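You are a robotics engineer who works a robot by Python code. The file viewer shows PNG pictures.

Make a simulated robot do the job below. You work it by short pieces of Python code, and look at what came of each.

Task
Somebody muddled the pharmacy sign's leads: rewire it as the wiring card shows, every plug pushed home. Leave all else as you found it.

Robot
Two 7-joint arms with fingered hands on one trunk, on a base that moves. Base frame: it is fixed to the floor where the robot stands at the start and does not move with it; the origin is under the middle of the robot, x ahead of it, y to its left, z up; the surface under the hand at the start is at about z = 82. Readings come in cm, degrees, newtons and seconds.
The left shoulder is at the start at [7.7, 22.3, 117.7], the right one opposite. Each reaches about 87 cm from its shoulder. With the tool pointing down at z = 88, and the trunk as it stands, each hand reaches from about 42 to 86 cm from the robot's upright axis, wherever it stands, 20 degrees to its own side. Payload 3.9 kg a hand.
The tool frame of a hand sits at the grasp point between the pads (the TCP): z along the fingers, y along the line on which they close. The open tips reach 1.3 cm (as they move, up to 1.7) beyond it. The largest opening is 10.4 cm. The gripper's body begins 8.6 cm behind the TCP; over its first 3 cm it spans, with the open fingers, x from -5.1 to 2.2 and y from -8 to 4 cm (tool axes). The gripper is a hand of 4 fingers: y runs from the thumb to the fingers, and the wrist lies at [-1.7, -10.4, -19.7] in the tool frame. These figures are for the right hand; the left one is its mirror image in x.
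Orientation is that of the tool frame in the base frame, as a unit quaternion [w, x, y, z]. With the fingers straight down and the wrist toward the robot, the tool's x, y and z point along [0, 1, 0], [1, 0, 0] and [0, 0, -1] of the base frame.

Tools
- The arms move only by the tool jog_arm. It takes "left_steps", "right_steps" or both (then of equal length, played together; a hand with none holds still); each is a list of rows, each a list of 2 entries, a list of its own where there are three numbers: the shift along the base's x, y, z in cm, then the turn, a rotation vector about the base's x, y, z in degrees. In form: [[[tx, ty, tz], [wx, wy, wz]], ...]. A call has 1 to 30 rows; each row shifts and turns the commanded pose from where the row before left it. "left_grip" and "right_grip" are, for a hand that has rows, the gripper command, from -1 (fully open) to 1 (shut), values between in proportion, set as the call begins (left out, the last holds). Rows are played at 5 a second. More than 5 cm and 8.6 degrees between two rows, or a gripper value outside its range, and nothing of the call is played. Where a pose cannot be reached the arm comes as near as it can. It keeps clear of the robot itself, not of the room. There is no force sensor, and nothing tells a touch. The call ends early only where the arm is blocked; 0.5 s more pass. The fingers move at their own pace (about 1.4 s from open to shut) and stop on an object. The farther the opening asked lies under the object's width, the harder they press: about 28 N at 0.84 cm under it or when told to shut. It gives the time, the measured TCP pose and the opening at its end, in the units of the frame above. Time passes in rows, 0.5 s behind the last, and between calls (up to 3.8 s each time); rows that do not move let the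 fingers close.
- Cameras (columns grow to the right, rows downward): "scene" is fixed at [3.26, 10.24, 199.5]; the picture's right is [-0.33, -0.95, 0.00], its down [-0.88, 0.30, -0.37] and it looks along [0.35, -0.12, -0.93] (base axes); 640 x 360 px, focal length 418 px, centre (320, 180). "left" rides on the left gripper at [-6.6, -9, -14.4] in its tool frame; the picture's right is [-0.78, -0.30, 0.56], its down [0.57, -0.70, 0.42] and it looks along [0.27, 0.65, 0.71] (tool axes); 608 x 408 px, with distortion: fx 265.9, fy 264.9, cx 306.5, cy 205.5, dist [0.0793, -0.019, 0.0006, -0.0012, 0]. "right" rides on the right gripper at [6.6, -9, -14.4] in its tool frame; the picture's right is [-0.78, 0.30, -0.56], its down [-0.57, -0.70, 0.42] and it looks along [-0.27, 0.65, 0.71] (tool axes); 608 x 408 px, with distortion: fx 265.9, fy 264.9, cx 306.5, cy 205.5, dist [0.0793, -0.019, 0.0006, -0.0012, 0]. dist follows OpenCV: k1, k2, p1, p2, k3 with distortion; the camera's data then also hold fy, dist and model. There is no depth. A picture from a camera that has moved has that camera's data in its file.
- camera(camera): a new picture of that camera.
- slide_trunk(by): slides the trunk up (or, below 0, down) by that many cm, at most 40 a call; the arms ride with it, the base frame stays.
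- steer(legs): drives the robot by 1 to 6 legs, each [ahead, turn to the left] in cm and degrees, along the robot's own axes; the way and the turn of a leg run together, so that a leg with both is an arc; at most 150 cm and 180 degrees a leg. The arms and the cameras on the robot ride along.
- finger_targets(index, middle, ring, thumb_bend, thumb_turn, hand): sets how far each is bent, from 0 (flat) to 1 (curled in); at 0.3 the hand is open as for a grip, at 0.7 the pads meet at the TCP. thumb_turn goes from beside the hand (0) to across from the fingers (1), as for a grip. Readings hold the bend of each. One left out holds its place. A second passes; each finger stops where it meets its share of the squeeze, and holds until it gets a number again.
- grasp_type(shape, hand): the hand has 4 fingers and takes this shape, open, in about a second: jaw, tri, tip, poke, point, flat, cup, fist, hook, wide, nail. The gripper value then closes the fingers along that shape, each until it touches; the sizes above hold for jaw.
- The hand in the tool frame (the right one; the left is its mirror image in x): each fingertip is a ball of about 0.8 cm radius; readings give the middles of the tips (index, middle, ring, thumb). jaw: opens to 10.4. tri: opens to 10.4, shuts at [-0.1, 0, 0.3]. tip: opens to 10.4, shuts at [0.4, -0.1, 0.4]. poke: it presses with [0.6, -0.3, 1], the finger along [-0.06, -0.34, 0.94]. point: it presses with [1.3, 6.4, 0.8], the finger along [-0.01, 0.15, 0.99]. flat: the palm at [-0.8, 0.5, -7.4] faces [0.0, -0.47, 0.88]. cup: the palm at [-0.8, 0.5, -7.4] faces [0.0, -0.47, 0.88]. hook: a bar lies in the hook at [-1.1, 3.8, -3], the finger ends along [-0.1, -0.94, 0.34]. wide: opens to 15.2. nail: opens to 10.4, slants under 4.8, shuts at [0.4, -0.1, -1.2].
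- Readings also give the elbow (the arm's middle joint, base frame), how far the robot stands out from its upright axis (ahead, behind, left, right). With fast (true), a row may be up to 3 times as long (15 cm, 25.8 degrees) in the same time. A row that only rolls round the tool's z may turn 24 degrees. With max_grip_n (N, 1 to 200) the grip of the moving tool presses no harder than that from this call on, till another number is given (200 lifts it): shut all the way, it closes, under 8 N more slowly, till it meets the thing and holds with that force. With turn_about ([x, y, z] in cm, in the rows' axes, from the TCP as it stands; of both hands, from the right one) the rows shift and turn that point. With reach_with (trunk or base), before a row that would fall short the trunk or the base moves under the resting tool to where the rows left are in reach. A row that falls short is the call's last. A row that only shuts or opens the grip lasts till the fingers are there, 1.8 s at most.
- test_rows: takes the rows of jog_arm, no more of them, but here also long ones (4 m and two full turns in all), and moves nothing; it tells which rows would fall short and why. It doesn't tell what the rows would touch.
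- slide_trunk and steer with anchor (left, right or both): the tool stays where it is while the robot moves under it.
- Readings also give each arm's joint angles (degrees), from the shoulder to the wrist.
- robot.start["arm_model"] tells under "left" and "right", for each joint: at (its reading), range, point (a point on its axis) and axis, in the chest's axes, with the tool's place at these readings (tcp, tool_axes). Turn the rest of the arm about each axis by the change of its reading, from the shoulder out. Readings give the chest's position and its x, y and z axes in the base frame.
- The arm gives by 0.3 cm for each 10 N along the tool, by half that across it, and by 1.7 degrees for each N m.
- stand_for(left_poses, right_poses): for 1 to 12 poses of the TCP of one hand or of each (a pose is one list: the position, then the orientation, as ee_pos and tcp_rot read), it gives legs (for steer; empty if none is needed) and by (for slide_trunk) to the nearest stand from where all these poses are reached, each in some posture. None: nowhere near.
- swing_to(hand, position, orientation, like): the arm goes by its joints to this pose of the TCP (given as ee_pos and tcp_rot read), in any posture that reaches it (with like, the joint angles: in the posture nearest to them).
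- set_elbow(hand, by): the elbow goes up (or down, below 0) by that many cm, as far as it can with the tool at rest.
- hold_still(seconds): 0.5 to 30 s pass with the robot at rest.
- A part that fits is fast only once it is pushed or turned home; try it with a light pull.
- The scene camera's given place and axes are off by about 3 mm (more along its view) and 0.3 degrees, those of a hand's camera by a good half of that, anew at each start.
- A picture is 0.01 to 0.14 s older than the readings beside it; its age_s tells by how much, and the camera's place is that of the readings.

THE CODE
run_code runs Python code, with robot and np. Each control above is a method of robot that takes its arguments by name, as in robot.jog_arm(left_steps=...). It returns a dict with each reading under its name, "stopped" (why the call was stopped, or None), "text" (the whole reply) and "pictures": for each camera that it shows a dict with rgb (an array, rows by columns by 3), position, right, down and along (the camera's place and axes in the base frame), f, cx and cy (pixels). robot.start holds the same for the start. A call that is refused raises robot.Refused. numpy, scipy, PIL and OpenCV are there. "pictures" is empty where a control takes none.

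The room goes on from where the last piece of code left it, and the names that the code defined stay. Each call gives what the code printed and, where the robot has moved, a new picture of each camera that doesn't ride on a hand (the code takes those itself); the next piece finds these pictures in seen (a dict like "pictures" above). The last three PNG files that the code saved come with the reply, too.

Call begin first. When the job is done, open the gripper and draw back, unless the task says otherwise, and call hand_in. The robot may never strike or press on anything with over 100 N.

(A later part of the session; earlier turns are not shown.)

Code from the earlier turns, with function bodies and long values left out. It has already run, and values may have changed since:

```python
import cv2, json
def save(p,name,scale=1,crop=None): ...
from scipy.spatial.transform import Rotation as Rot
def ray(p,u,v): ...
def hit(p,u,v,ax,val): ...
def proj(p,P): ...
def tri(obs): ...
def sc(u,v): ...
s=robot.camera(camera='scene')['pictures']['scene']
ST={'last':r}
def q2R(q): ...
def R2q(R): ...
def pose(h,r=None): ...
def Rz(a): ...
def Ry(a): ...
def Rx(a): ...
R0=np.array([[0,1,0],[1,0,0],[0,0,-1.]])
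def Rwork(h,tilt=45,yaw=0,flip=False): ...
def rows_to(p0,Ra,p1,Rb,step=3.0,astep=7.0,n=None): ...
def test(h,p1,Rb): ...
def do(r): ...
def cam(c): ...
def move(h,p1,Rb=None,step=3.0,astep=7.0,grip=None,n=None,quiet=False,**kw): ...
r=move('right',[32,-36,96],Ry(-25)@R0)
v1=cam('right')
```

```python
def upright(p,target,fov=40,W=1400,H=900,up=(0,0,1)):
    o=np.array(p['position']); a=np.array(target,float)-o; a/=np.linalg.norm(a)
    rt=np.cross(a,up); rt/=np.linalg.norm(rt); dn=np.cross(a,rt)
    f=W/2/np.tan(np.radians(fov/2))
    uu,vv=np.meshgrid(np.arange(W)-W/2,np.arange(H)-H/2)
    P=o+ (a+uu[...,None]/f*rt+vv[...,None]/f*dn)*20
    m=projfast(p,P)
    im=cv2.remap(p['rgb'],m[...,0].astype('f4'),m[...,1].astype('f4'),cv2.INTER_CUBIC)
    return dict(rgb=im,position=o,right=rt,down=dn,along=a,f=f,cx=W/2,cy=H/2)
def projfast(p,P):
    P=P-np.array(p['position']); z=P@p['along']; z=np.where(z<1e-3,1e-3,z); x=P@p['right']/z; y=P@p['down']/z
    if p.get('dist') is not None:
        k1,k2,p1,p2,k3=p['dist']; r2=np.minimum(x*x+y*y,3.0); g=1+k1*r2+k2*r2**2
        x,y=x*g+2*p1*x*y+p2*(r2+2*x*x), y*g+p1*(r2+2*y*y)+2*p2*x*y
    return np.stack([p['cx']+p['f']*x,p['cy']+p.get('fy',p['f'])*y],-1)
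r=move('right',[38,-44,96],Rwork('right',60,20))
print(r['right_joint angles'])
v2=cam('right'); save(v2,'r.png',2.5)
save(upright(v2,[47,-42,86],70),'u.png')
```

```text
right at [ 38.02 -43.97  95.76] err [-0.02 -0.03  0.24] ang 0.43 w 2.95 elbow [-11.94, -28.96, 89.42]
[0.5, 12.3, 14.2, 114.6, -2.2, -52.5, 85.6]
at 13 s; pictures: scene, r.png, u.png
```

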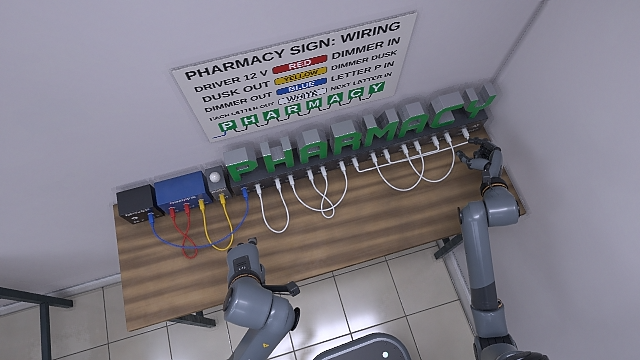

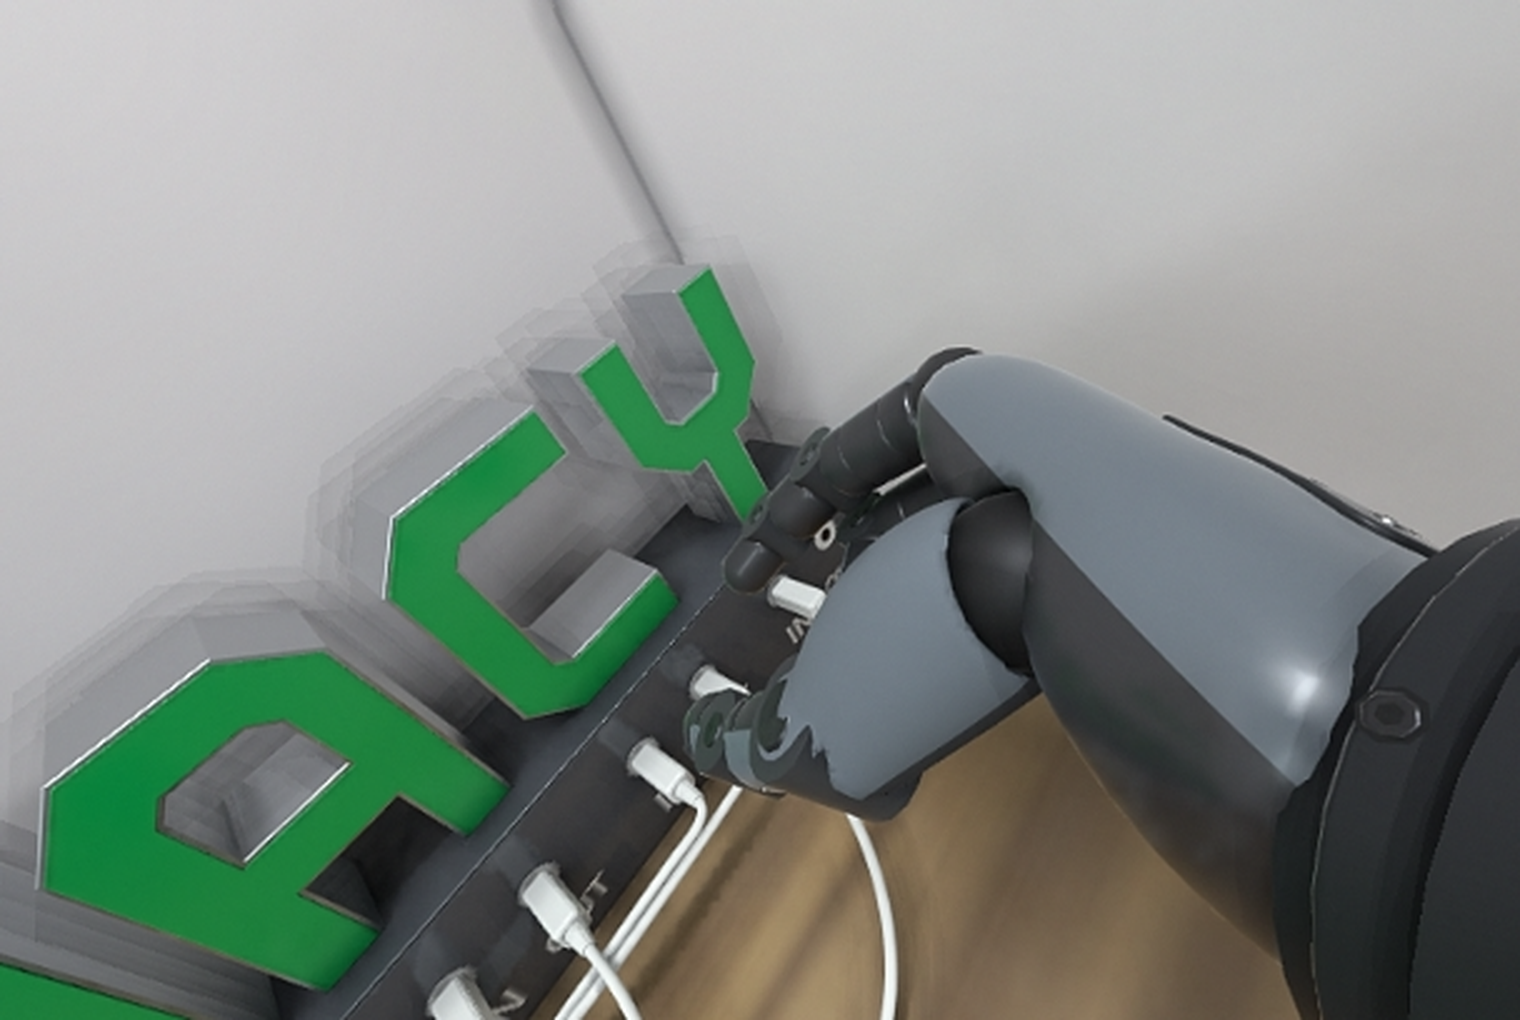

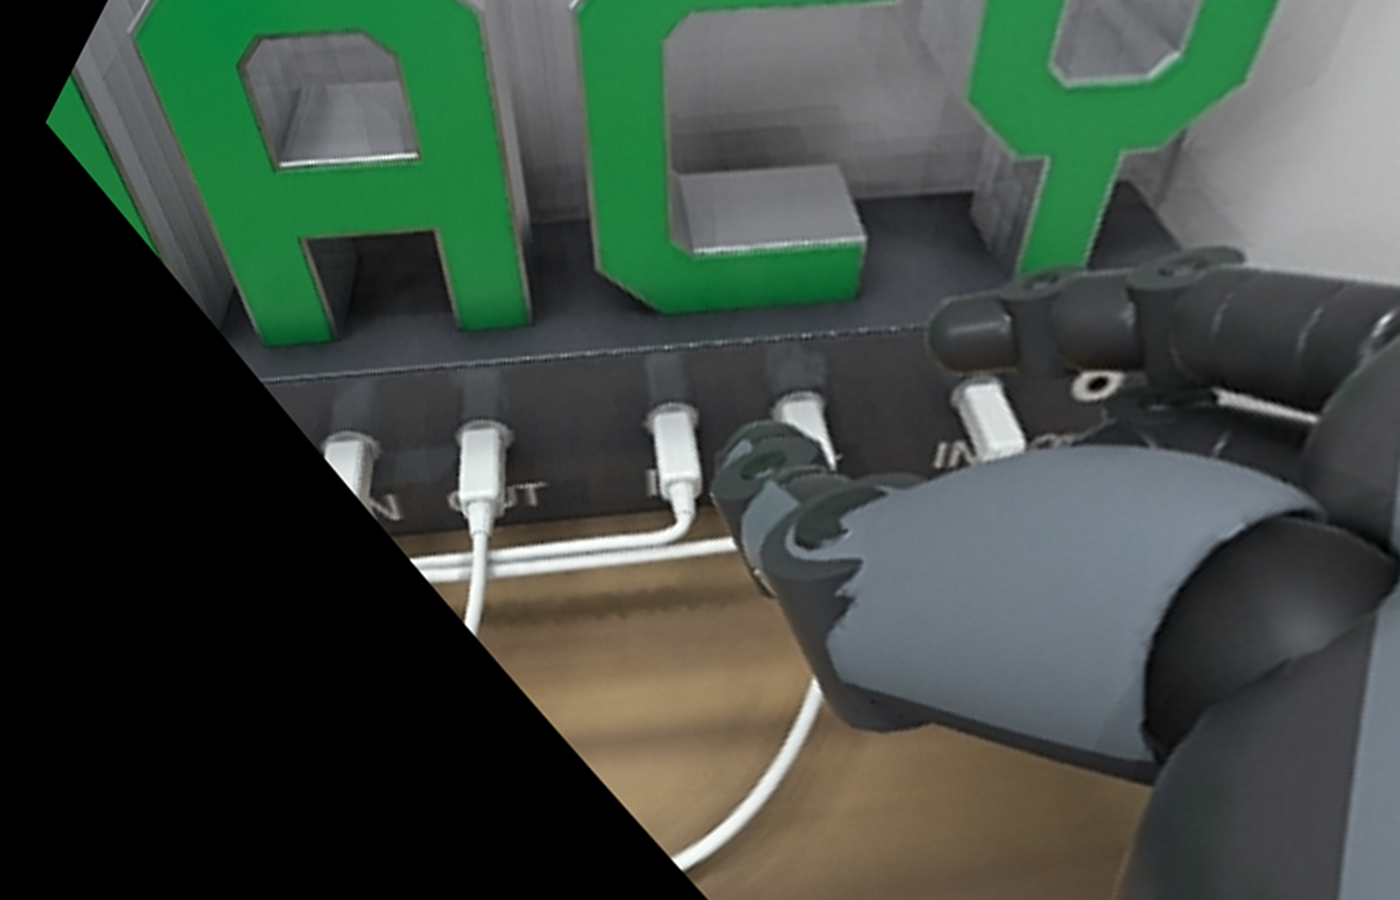

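```python
r=move('right',[33,-52,97],Ry(-30)@R0)
v3=cam('right'); save(upright(v3,[47,-42,86],70),'u.png')
r=move('left',[30,25,102],R0,grip=0.4)
r=move('left',[33,49,96],Ry(-30)@R0)
print(r['left_joint angles'])
w1=cam('left'); save(w1,'l.png',2.5)
save(upright(w1,[51,34,87],70),'u2.png')
```

```text
right at [ 32.95 -52.18  97.  ] err [0.05 0.18 0.  ] ang 0.15 w 2.95 elbow [-20.71, -50.62, 111.37]
left at [ 30.1   24.95 102.05] err [-0.1   0.05 -0.05] ang 0.00 w 3.04 elbow [-1.9, 37.5, 96.36]
left at [32.89 48.78 95.96] err [0.11 0.22 0.04] ang 0.11 w 3.09 elbow [-15.29, 38.08, 93.24]
[-5.6, 30.4, 26.1, 117.1, 45.3, -54.4, -9.3]
at 21 s; pictures: scene, u.png, l.png, u2.png
```

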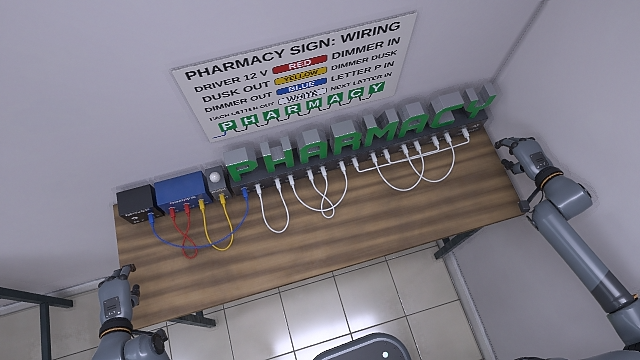

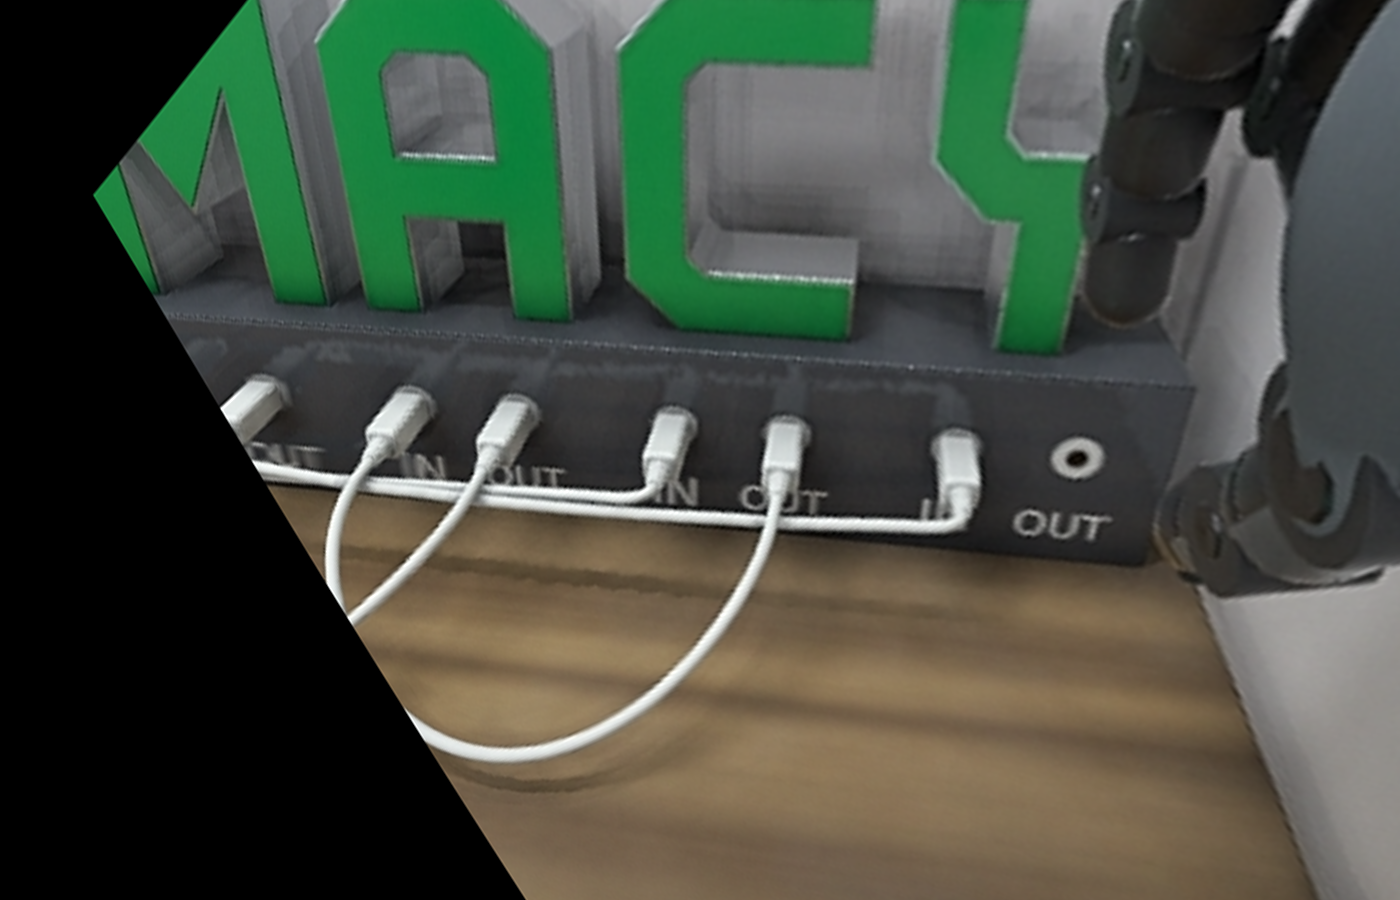

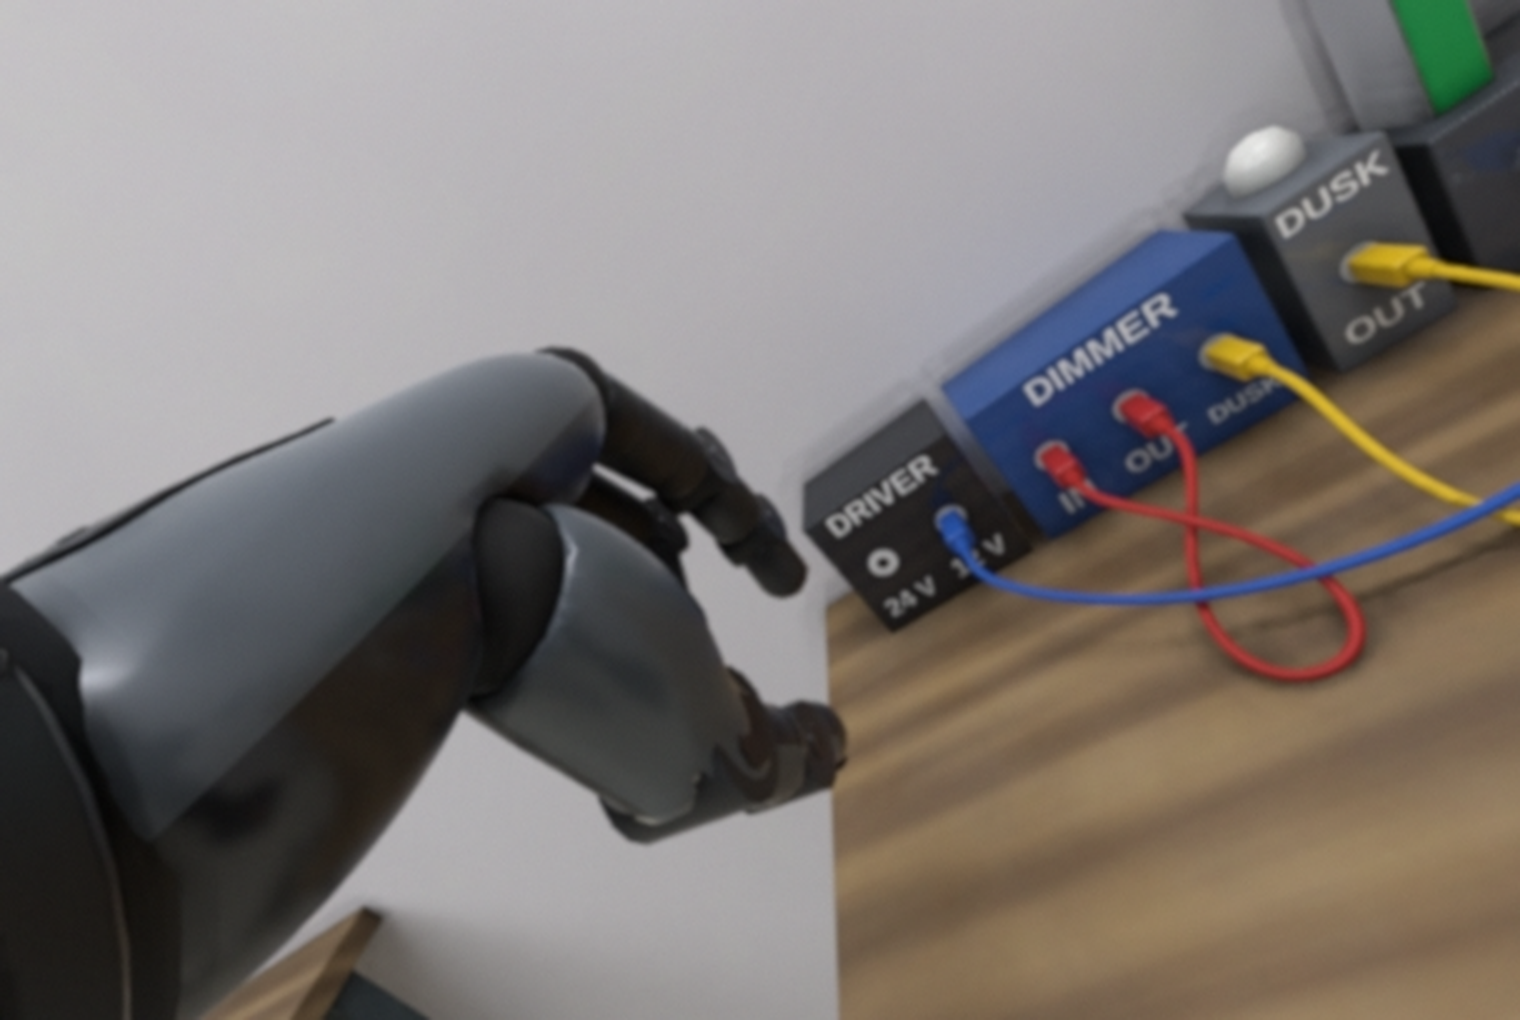

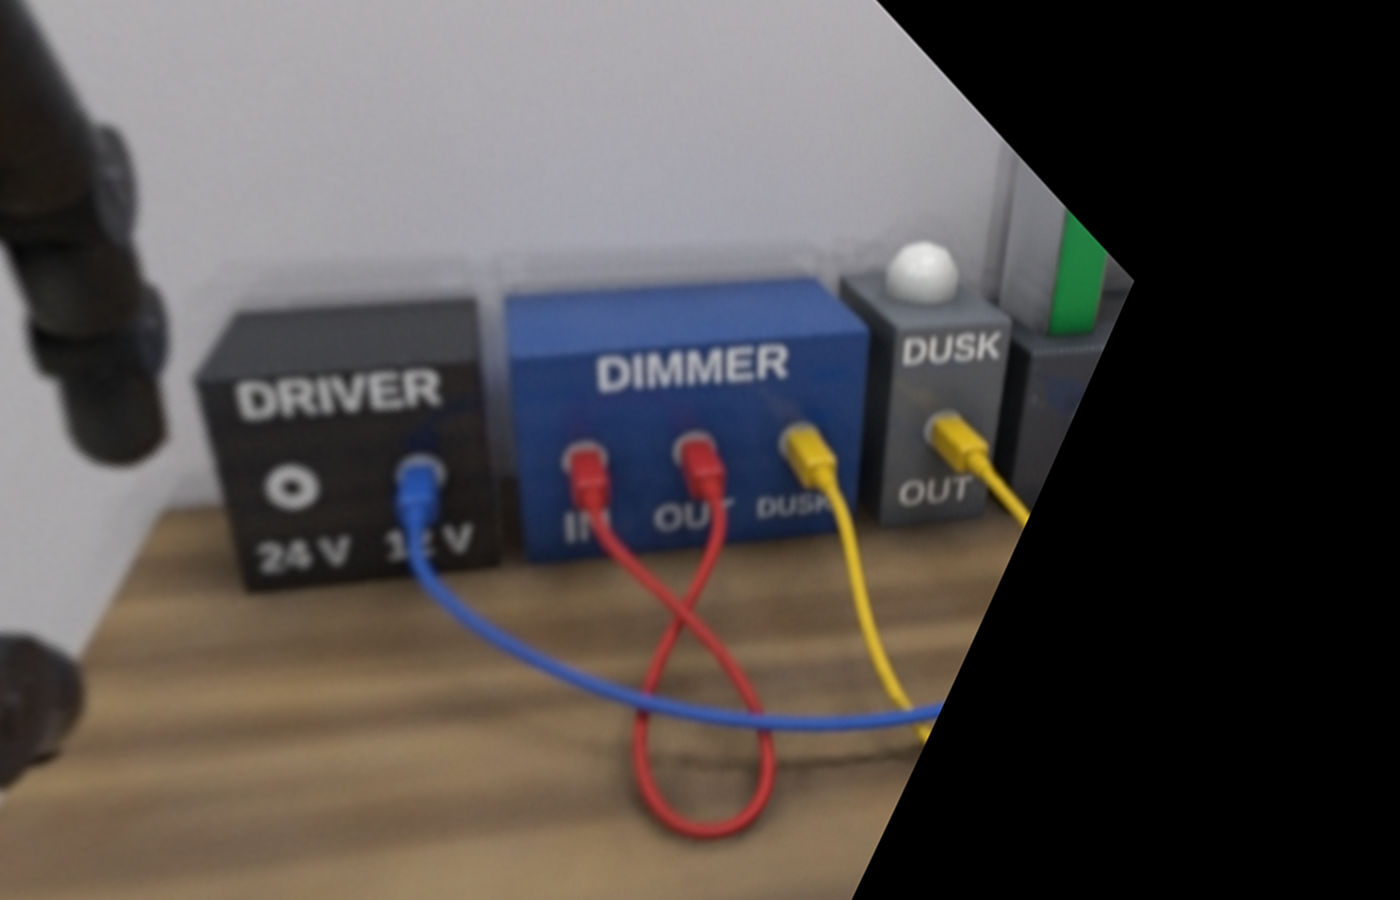

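```python
r=move('right',[30,-22,100],Ry(-30)@R0)
r=move('right',[30,-16,100],Rwork('right',35,-30,True))
r=move('left',[32,25,100],Ry(-30)@R0)
r=move('left',[36,10,99],Rwork('left',35,0),grip=0.75)
for g in [0.5,0.6,0.7,0.8,1.0,0.75]:
    r=do(robot.jog_arm(left_steps=[[[0,0,0],[0,0,0]]]*2,left_grip=g)); print(g,r['left_width'],r['left_fingertips'],r['left_bend'],r['left_ee_pos'])
v=cam('right'); save(v,'r.png',2.5)
save(upright(v,[33,8,103],55),'u.png')
```

```text
right at [ 29.76 -21.97  99.99] err [ 0.24 -0.03  0.01] ang 0.20 w 2.95 elbow [-14.01, -43.29, 97.86]
right at [ 30.13 -15.88 100.02] err [-0.13 -0.12 -0.02] ang 0.37 w 2.95 elbow [-3.34, -48.08, 110.63]
left at [ 32.01  25.1  100.17] err [-0.01 -0.1  -0.17] ang 0.20 w 3.09 elbow [-13.27, 28.37, 89.21]
left at [36.19 10.04 98.88] err [-0.19 -0.04  0.12] ang 0.40 w 1.25 elbow [0.8, 15.79, 93.73]
0.5 2.58 [[-0.87, 1.93, 0.38], [1.09, -0.3, -4.67], [2.92, -0.67, -5.37], [-0.02, -2.19, 0.32]] [0.6, 0.93, 0.95, 0.61, 1.0] [36.2, 10.02, 98.87]
0.6 2.21 [[-0.86, 1.82, 0.33], [1.04, -0.31, -4.56], [2.92, -0.67, -5.37], [0.07, -1.93, 0.17]] [0.62, 0.93, 0.95, 0.61, 1.0] [36.2, 10.02, 98.87]
0.7 1.57 [[-0.81, 1.5, 0.39], [1.07, -0.43, -4.49], [2.92, -0.67, -5.37], [-0.02, -1.58, 0.27]] [0.64, 0.93, 0.95, 0.64, 1.0] [36.2, 10.02, 98.87]
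0.8 1.07 [[-0.73, 1.09, 0.38], [1.08, -0.37, -4.58], [2.92, -0.67, -5.37], [0.02, -1.37, 0.35]] [0.67, 0.93, 0.95, 0.66, 1.0] [36.2, 10.02, 98.87]
1.0 0.0 [[-0.64, -0.4, 0.19], [1.15, -0.4, -4.93], [2.95, -0.78, -5.65], [0.46, 0.05, -0.02]] [0.72, 0.95, 0.97, 0.72, 1.0] [36.2, 10.02, 98.87]
0.75 1.16 [[-0.8, 1.32, 0.37], [1.1, -0.29, -4.58], [3.02, -0.68, -5.43], [0.0, -1.49, 0.29]] [0.65, 0.93, 0.95, 0.65, 1.0] [36.2, 10.02, 98.87]
at 38 s; pictures: scene, r.png, u.png
```

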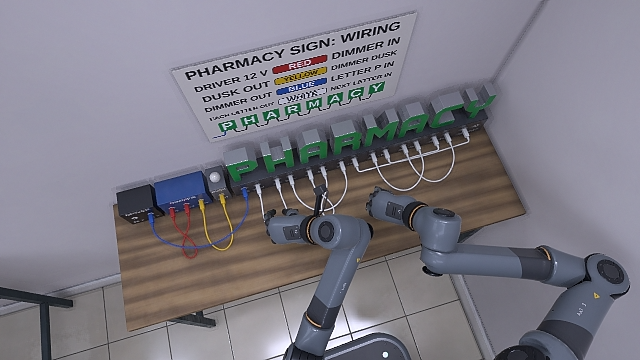

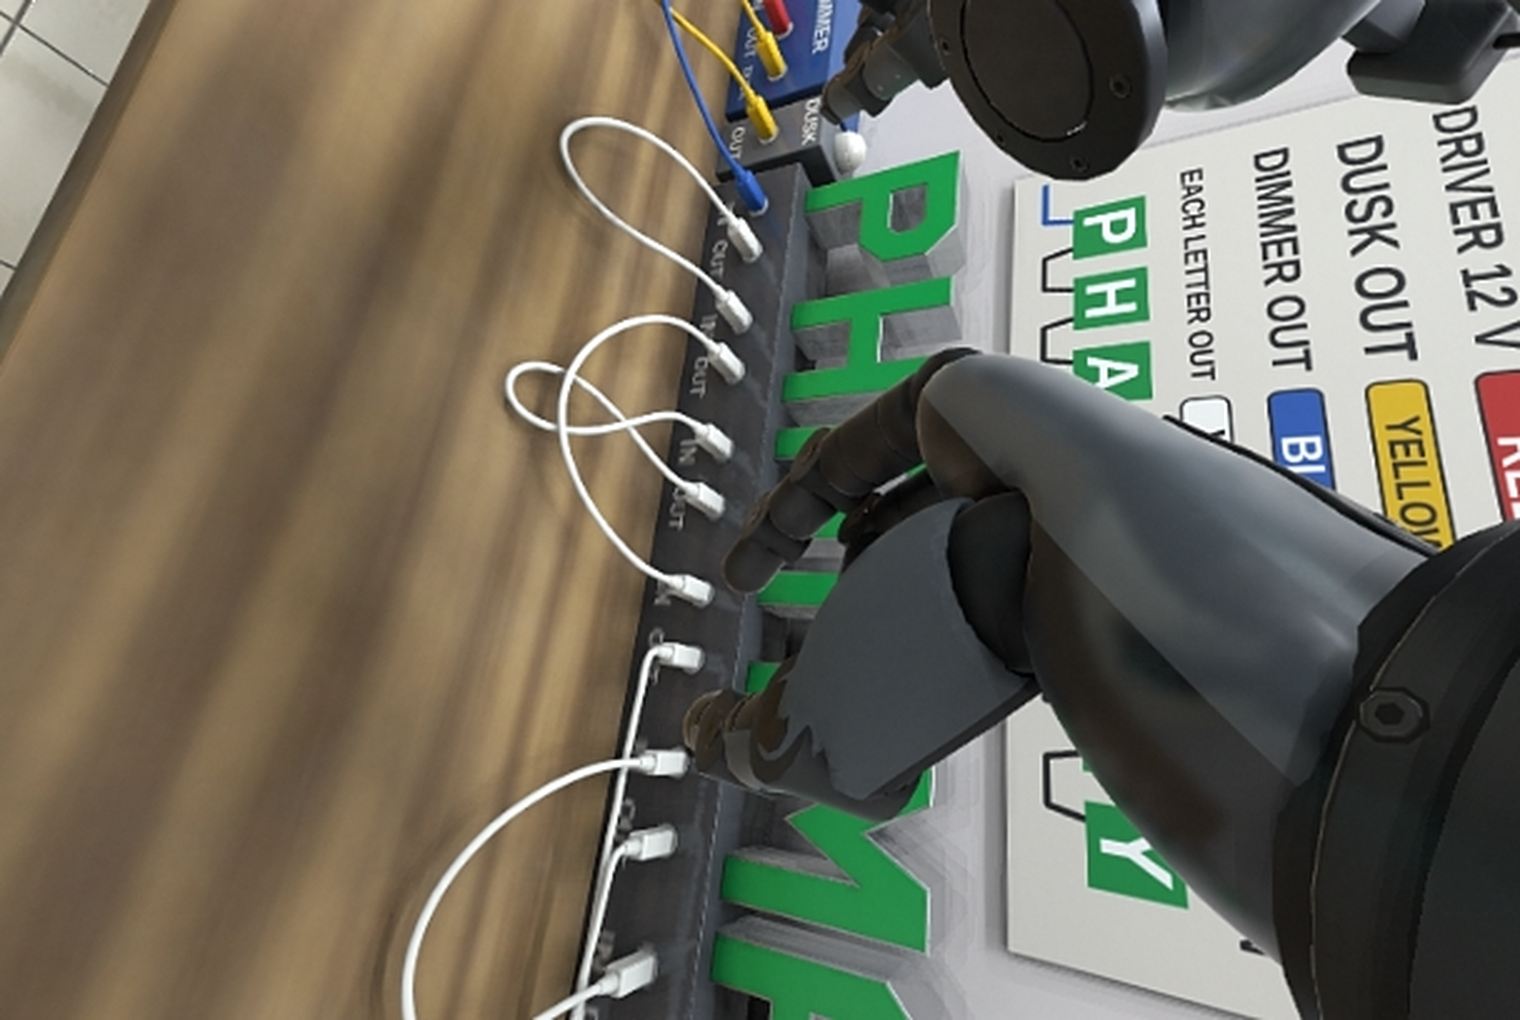

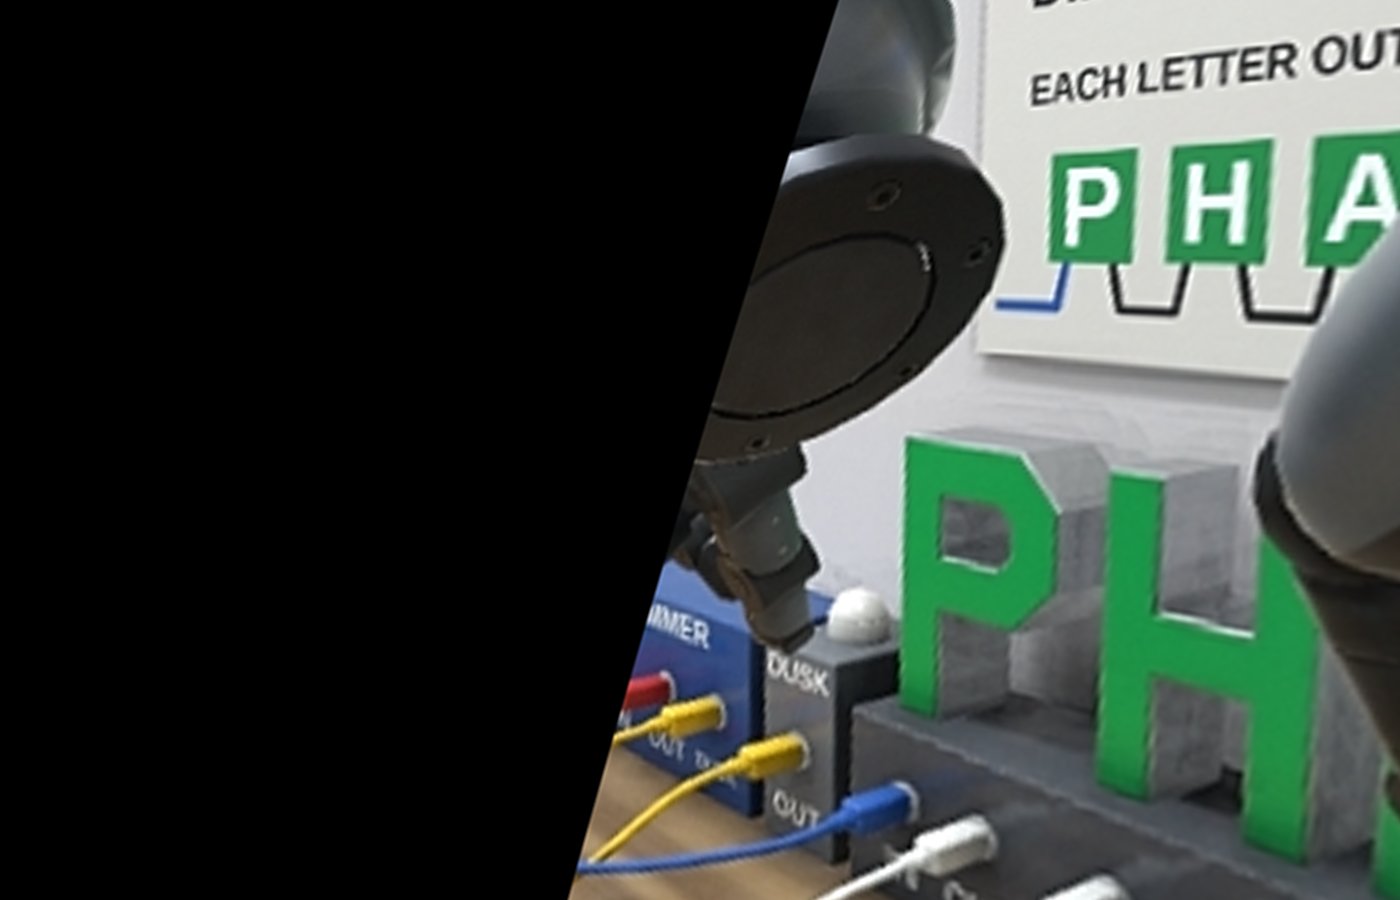

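```python
r=move('left',[36,14,99],Ry(-10)@R0)
r=move('left',[34,5,96],Ry(-10)@R0)
for tt in [0.95,0.9,0.85]:
    r=do(robot.finger_targets(hand='left',thumb_turn=tt)); print(tt,r['left_width'],r['left_fingertips'],r['left_bend'])
r=do(robot.finger_targets(hand='left',thumb_turn=0.92,middle=1,ring=1)); print(tt,r['left_width'],r['left_fingertips'],r['left_bend'])
v=cam('right'); 
save(upright(v,[32,5,100],55),'u.png')
lv=cam('left'); save(lv,'l.png',2.5)
```

```text
left at [35.98 13.92 99.  ] err [0.02 0.08 0.  ] ang 0.42 w 1.19 elbow [0.66, 32.51, 94.76]
left at [33.9   4.99 95.94] err [0.1  0.01 0.06] ang 0.34 w 1.19 elbow [1.55, 28.68, 93.71]
0.95 1.43 [[-0.8, 1.32, 0.37], [1.1, -0.29, -4.58], [3.02, -0.68, -5.43], [-0.62, -1.58, 0.3]] [0.65, 0.93, 0.95, 0.64, 0.97]
0.9 1.54 [[-0.8, 1.32, 0.37], [1.1, -0.29, -4.58], [3.02, -0.68, -5.43], [-1.27, -1.64, 0.32]] [0.65, 0.93, 0.95, 0.64, 0.92]
0.85 1.74 [[-0.8, 1.32, 0.37], [1.1, -0.29, -4.58], [3.02, -0.68, -5.43], [-1.79, -1.73, 0.3]] [0.65, 0.93, 0.95, 0.65, 0.87]
0.85 1.48 [[-0.8, 1.32, 0.37], [1.06, -0.72, -5.68], [3.02, -0.94, -6.07], [-0.95, -1.57, 0.32]] [0.65, 1.0, 1.0, 0.64, 0.94]
at 47 s; pictures: scene, u.png, l.png
```

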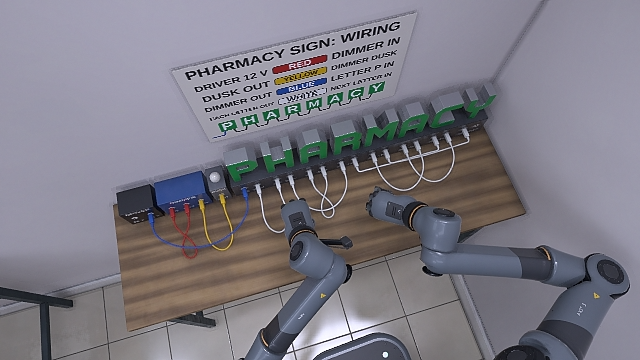

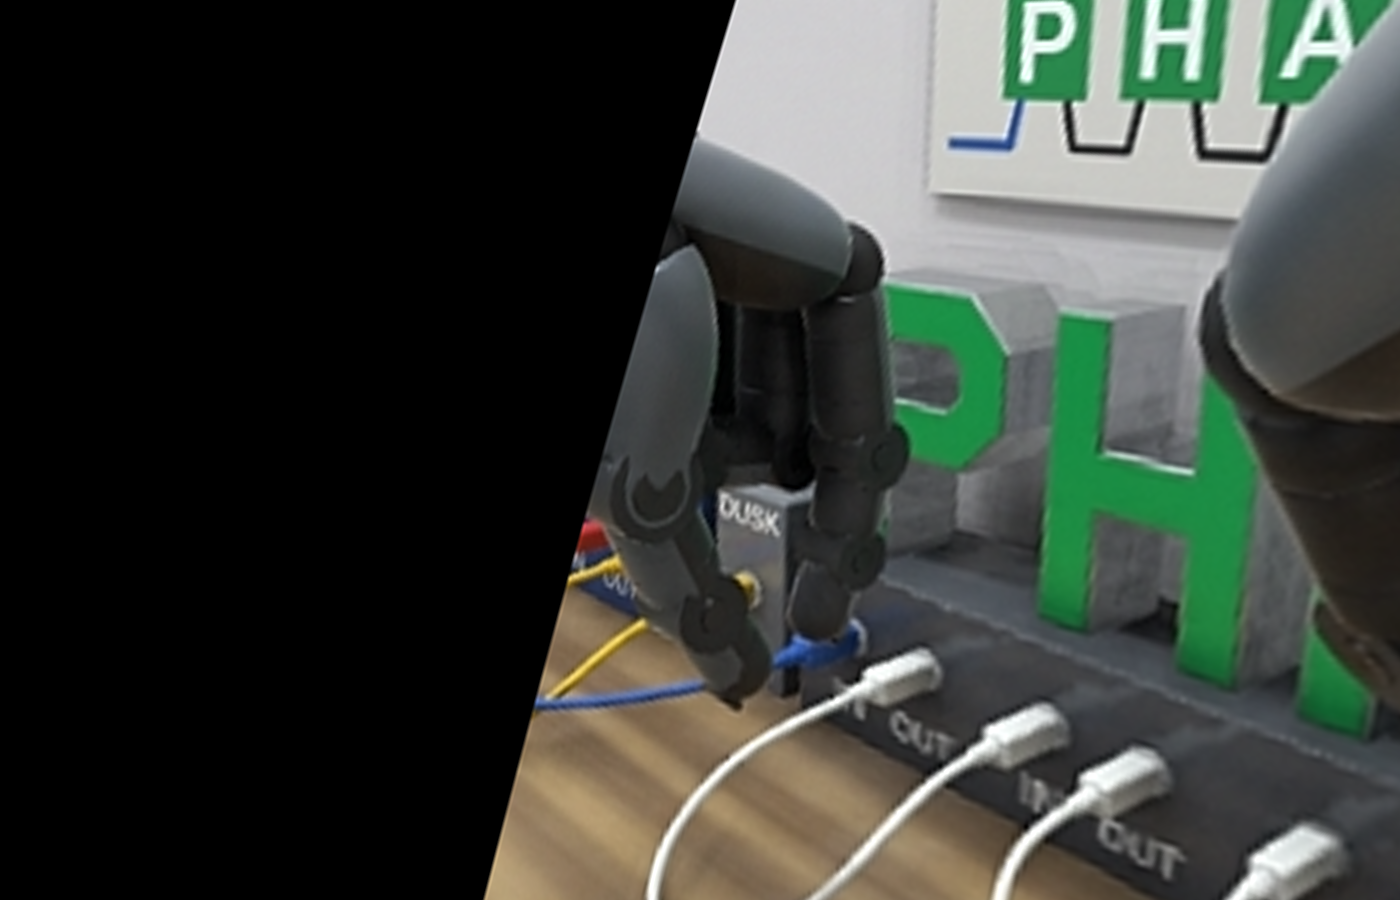

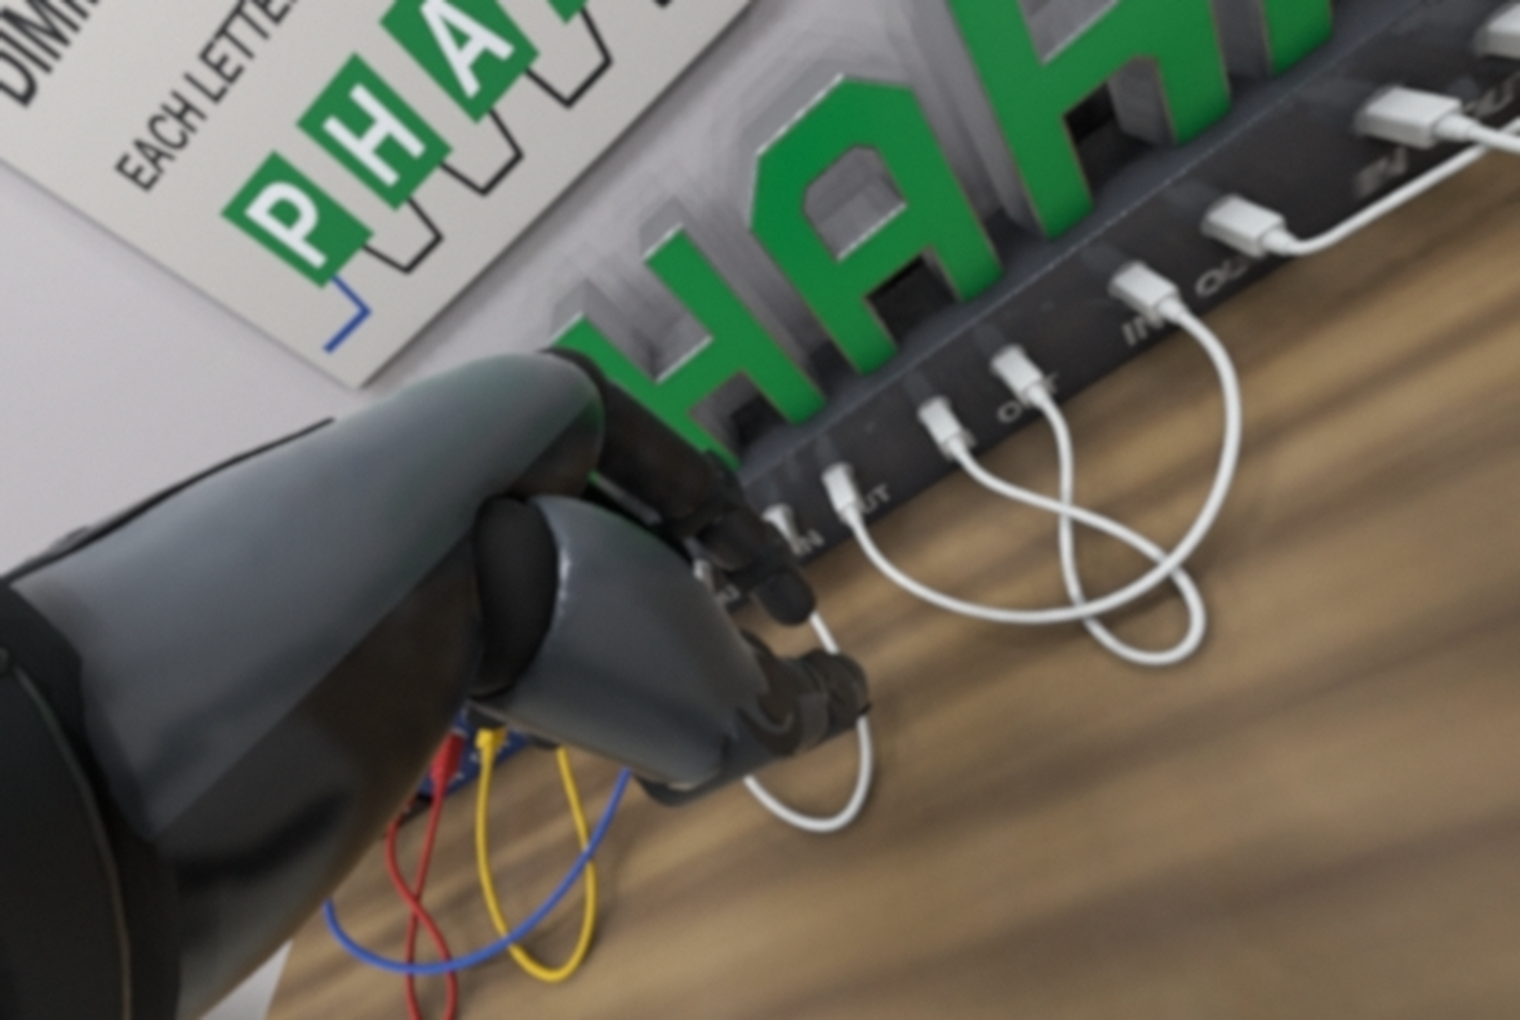

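```python
r=move('left',[31,25,102],Ry(-20)@R0,grip=0.4)
r=move('left',[28,48,104],Ry(-20)@R0)
SV=[v1,v2,v3,v]
Rs=Ry(-30)@R0
for y in [-46,-38,-30,-22,-14,-6,2,10]:
    r=move('right',[37,y,94],Rs)
    SV.append(cam('right'))
def ortho(p,x0,yaw,y0,y1,z0,z1,res=40):
    ys=np.arange(y0,y1,-1/res); zs=np.arange(z1,z0,-1/res)
    Y,Z=np.meshgrid(ys,zs); X=x0+np.tan(np.radians(yaw))*Y
    m=projfast(p,np.stack([X,Y,Z],-1))
    return cv2.remap(p['rgb'],m[...,0].astype('f4'),m[...,1].astype('f4'),cv2.INTER_CUBIC)
ims=[ortho(p,49.6,2.2,22,-60,81,92,20) for p in SV[4:]]
save(np.vstack(ims),'o.png')
```

```text
left at [ 31.07  25.02 102.09] err [-0.07 -0.02 -0.09] ang 0.22 w 2.88 elbow [-8.94, 38.58, 94.4]
left at [ 28.06  47.98 104.22] err [-0.06  0.02 -0.22] ang 0.24 w 2.88 elbow [-14.66, 42.45, 96.84]
right at [ 37.01 -45.97  94.07] err [-0.01 -0.03 -0.07] ang 0.28 w 2.95 elbow [-16.64, -47.27, 102.97]
right at [ 36.91 -38.01  93.88] err [0.09 0.01 0.12] ang 0.43 w 2.95 elbow [-15.79, -44.22, 98.29]
right at [ 37.01 -29.98  94.08] err [-0.01 -0.02 -0.08] ang 0.38 w 2.95 elbow [-13.66, -40.56, 94.98]
right at [ 36.99 -21.96  94.11] err [ 0.01 -0.04 -0.11] ang 0.20 w 2.95 elbow [-11.13, -36.8, 92.95]
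right at [ 37.04 -14.07  94.01] err [-0.04  0.07 -0.01] ang 0.25 w 2.95 elbow [-8.59, -32.44, 90.85]
right at [37.11 -5.9  93.85] err [-0.11 -0.1   0.15] ang 0.20 w 2.95 elbow [-5.2, -27.55, 90.4]
right at [36.86  2.08 94.08] err [ 0.14 -0.08 -0.08] ang 0.36 w 2.95 elbow [-0.69, -25.26, 91.99]
right at [37.    9.81 93.95] err [0.   0.19 0.05] ang 0.41 w 2.95 elbow [5.66, -22.72, 96.56]
at 61 s; pictures: scene, o.png
```

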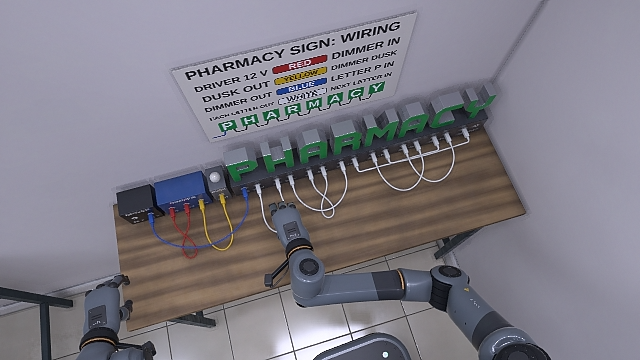

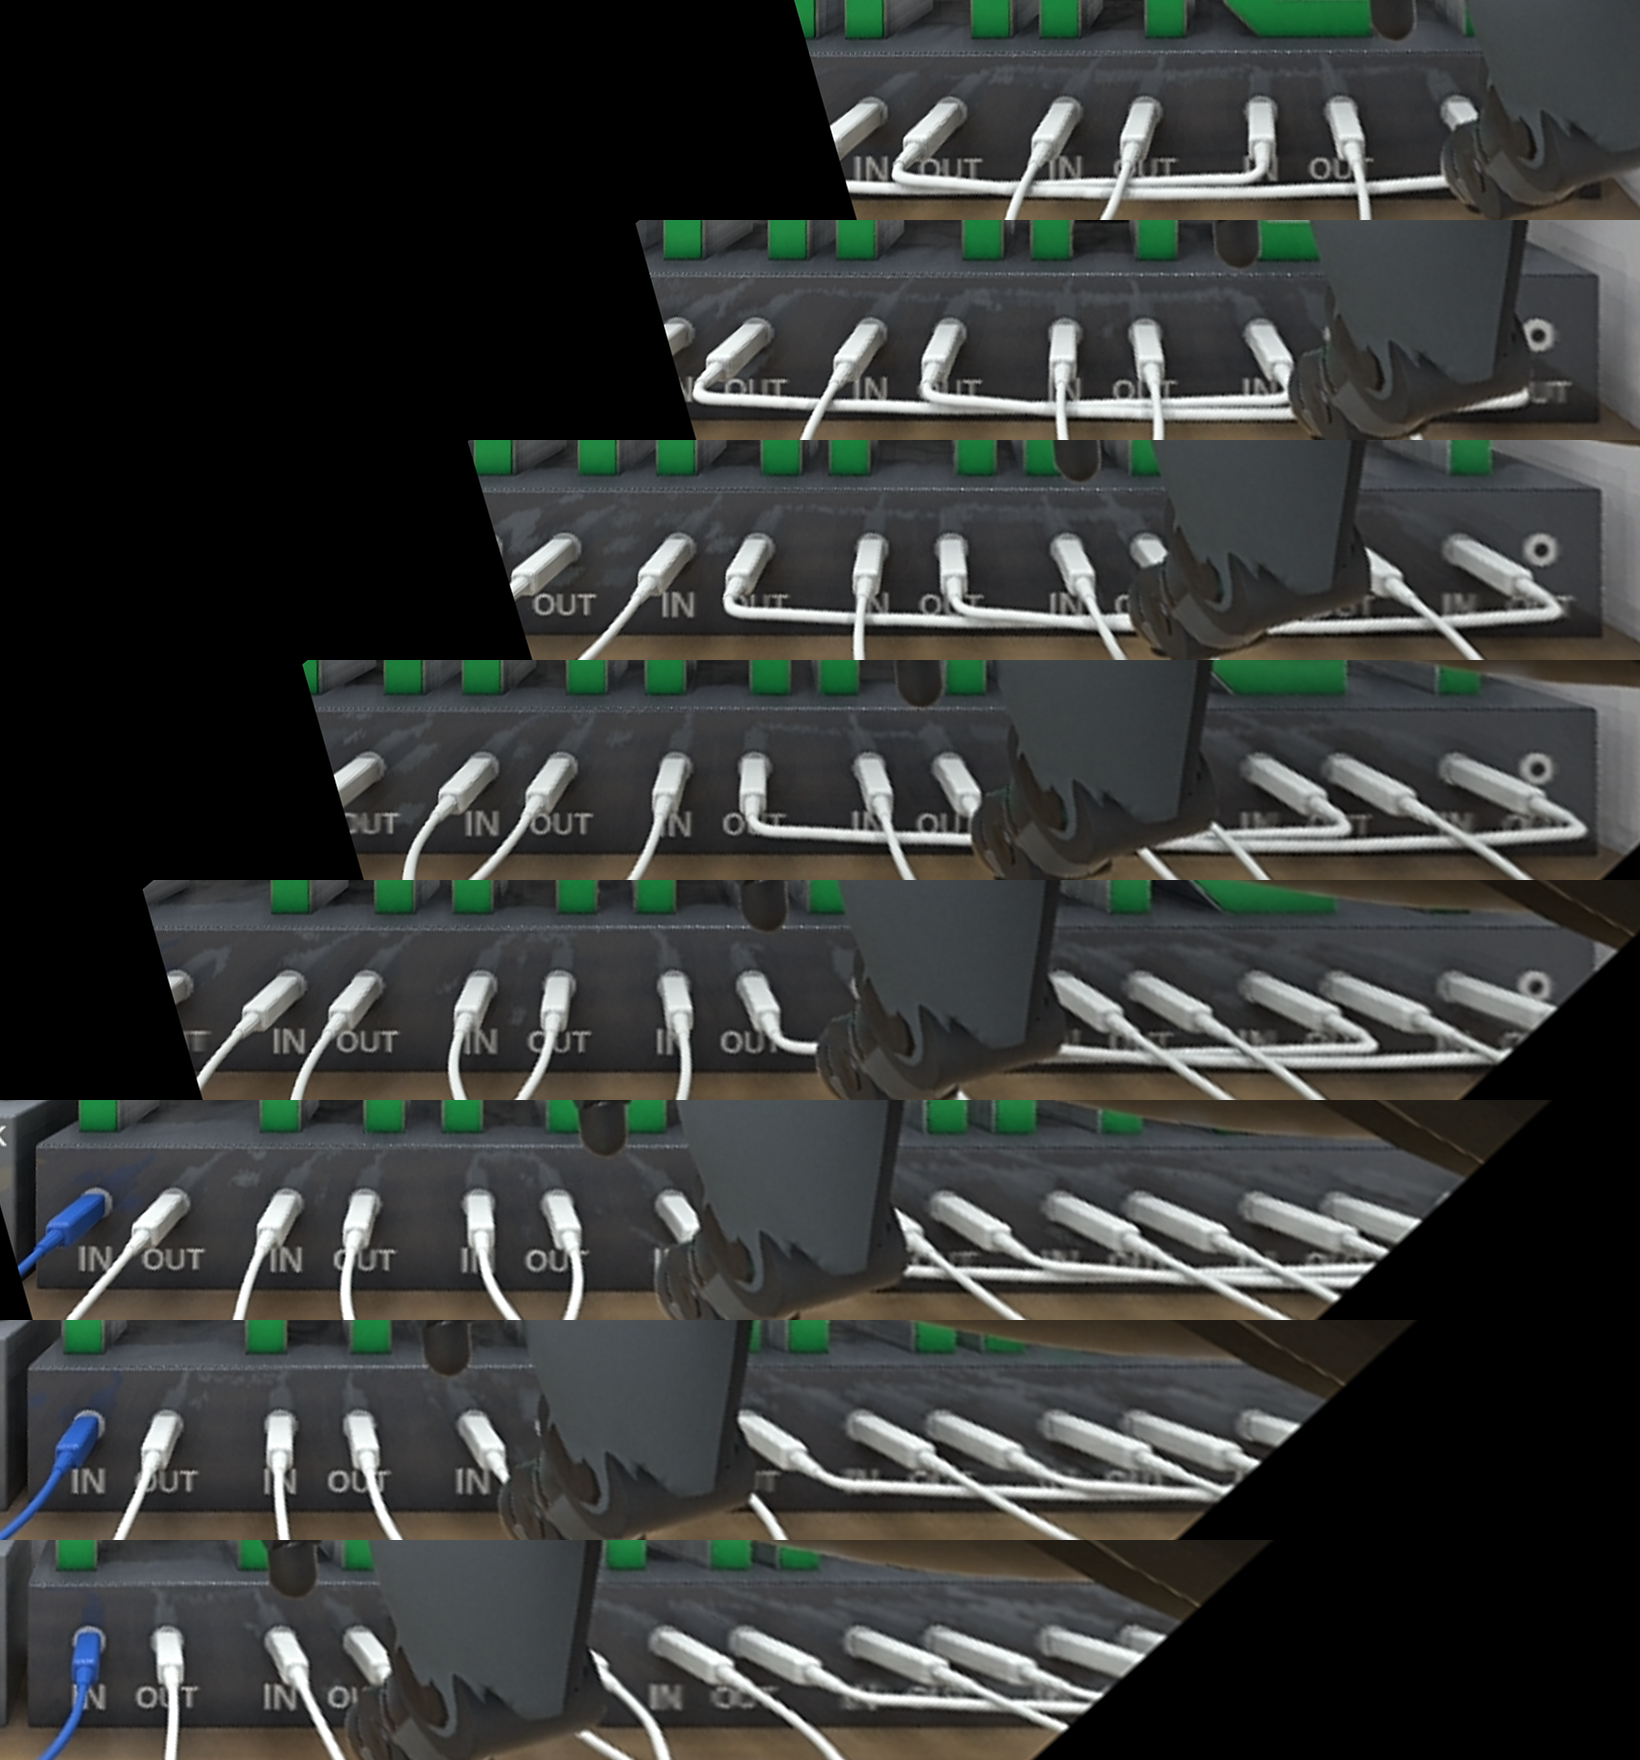

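```python
from scipy.optimize import least_squares, minimize
from scipy.ndimage import map_coordinates, gaussian_filter
names=['Pin','Pout','Hin','Hout','Ain','Aout','Rin','Rout','Min','Mout','Bin','Bout','Cin','Cout','Yin','Yout']
def sockmodel(par,i):
    x0,y0,z0,yaw,pitch,off=par
    t=-(i//2)*pitch-(i%2)*off
    return np.array([x0+t*np.sin(np.radians(yaw)),y0+t*np.cos(np.radians(yaw)),z0])
par=[49.6+17.5*np.tan(np.radians(2.2)),17.5,86.6,2.2,9.76,4.0]
def gray(p): 
    if 'g' not in p: p['g']=p['rgb'].astype(float).mean(2)
    return p['g']
def ringscore(p,C,yaw,r0,a0,a1,dr=0.1):
    ey=np.array([np.sin(np.radians(yaw)),np.cos(np.radians(yaw)),0]); ez=np.array([0,0,1.])
    a=np.radians(np.linspace(a0,a1,40)); D=np.sin(a)[:,None]*ey+np.cos(a)[:,None]*ez
    mi=projfast(p,C[...,None,:]+D*(r0-dr)); mo=projfast(p,C[...,None,:]+D*(r0+dr))
    g=np.minimum(gray(p),170)
    f=lambda m: map_coordinates(g,[m[...,1],m[...,0]],order=1,mode='nearest')
    return (f(mi)-f(mo)).mean(-1)
def findring(p,C,yaw=2.2,r0=0.8,a0=-80,a1=80,rng=0.6):
    ey=np.array([np.sin(np.radians(yaw)),np.cos(np.radians(yaw)),0]); ez=np.array([0,0,1.])
    d=np.arange(-rng,rng+1e-6,0.02); A,B=np.meshgrid(d,d)
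    CC=C+A[...,None]*ey+B[...,None]*ez
    sc_=ringscore(p,CC,yaw,r0,a0,a1); k=np.unravel_index(sc_.argmax(),sc_.shape)
    return CC[k],sc_[k]
C=sockmodel(par,15)
for r0 in [0.7,0.75,0.8,0.85,0.9]: print(r0,findring(v3,C,r0=r0,a0=-180,a1=180))
save(np.hstack([ortho(p,49.6,2.2,-49,-57,83.5,89.5,100) for p in [v3,SV[6]]]),'o.png')
save(upright(SV[4],[45,-33,85],50),'u.png')
```

```text
0.7 (array([ 47.5 , -54.77,  86.26]), np.float64(55.43086964145984))
0.75 (array([ 47.49, -54.81,  86.32]), np.float64(76.19946180892009))
0.8 (array([ 47.49, -54.81,  86.32]), np.float64(87.54812091800257))
0.85 (array([ 47.49, -54.83,  86.32]), np.float64(81.9657722689111))
0.9 (array([ 47.49, -54.85,  86.34]), np.float64(61.26200942927544))
at 61 s; pictures: o.png, u.png
```

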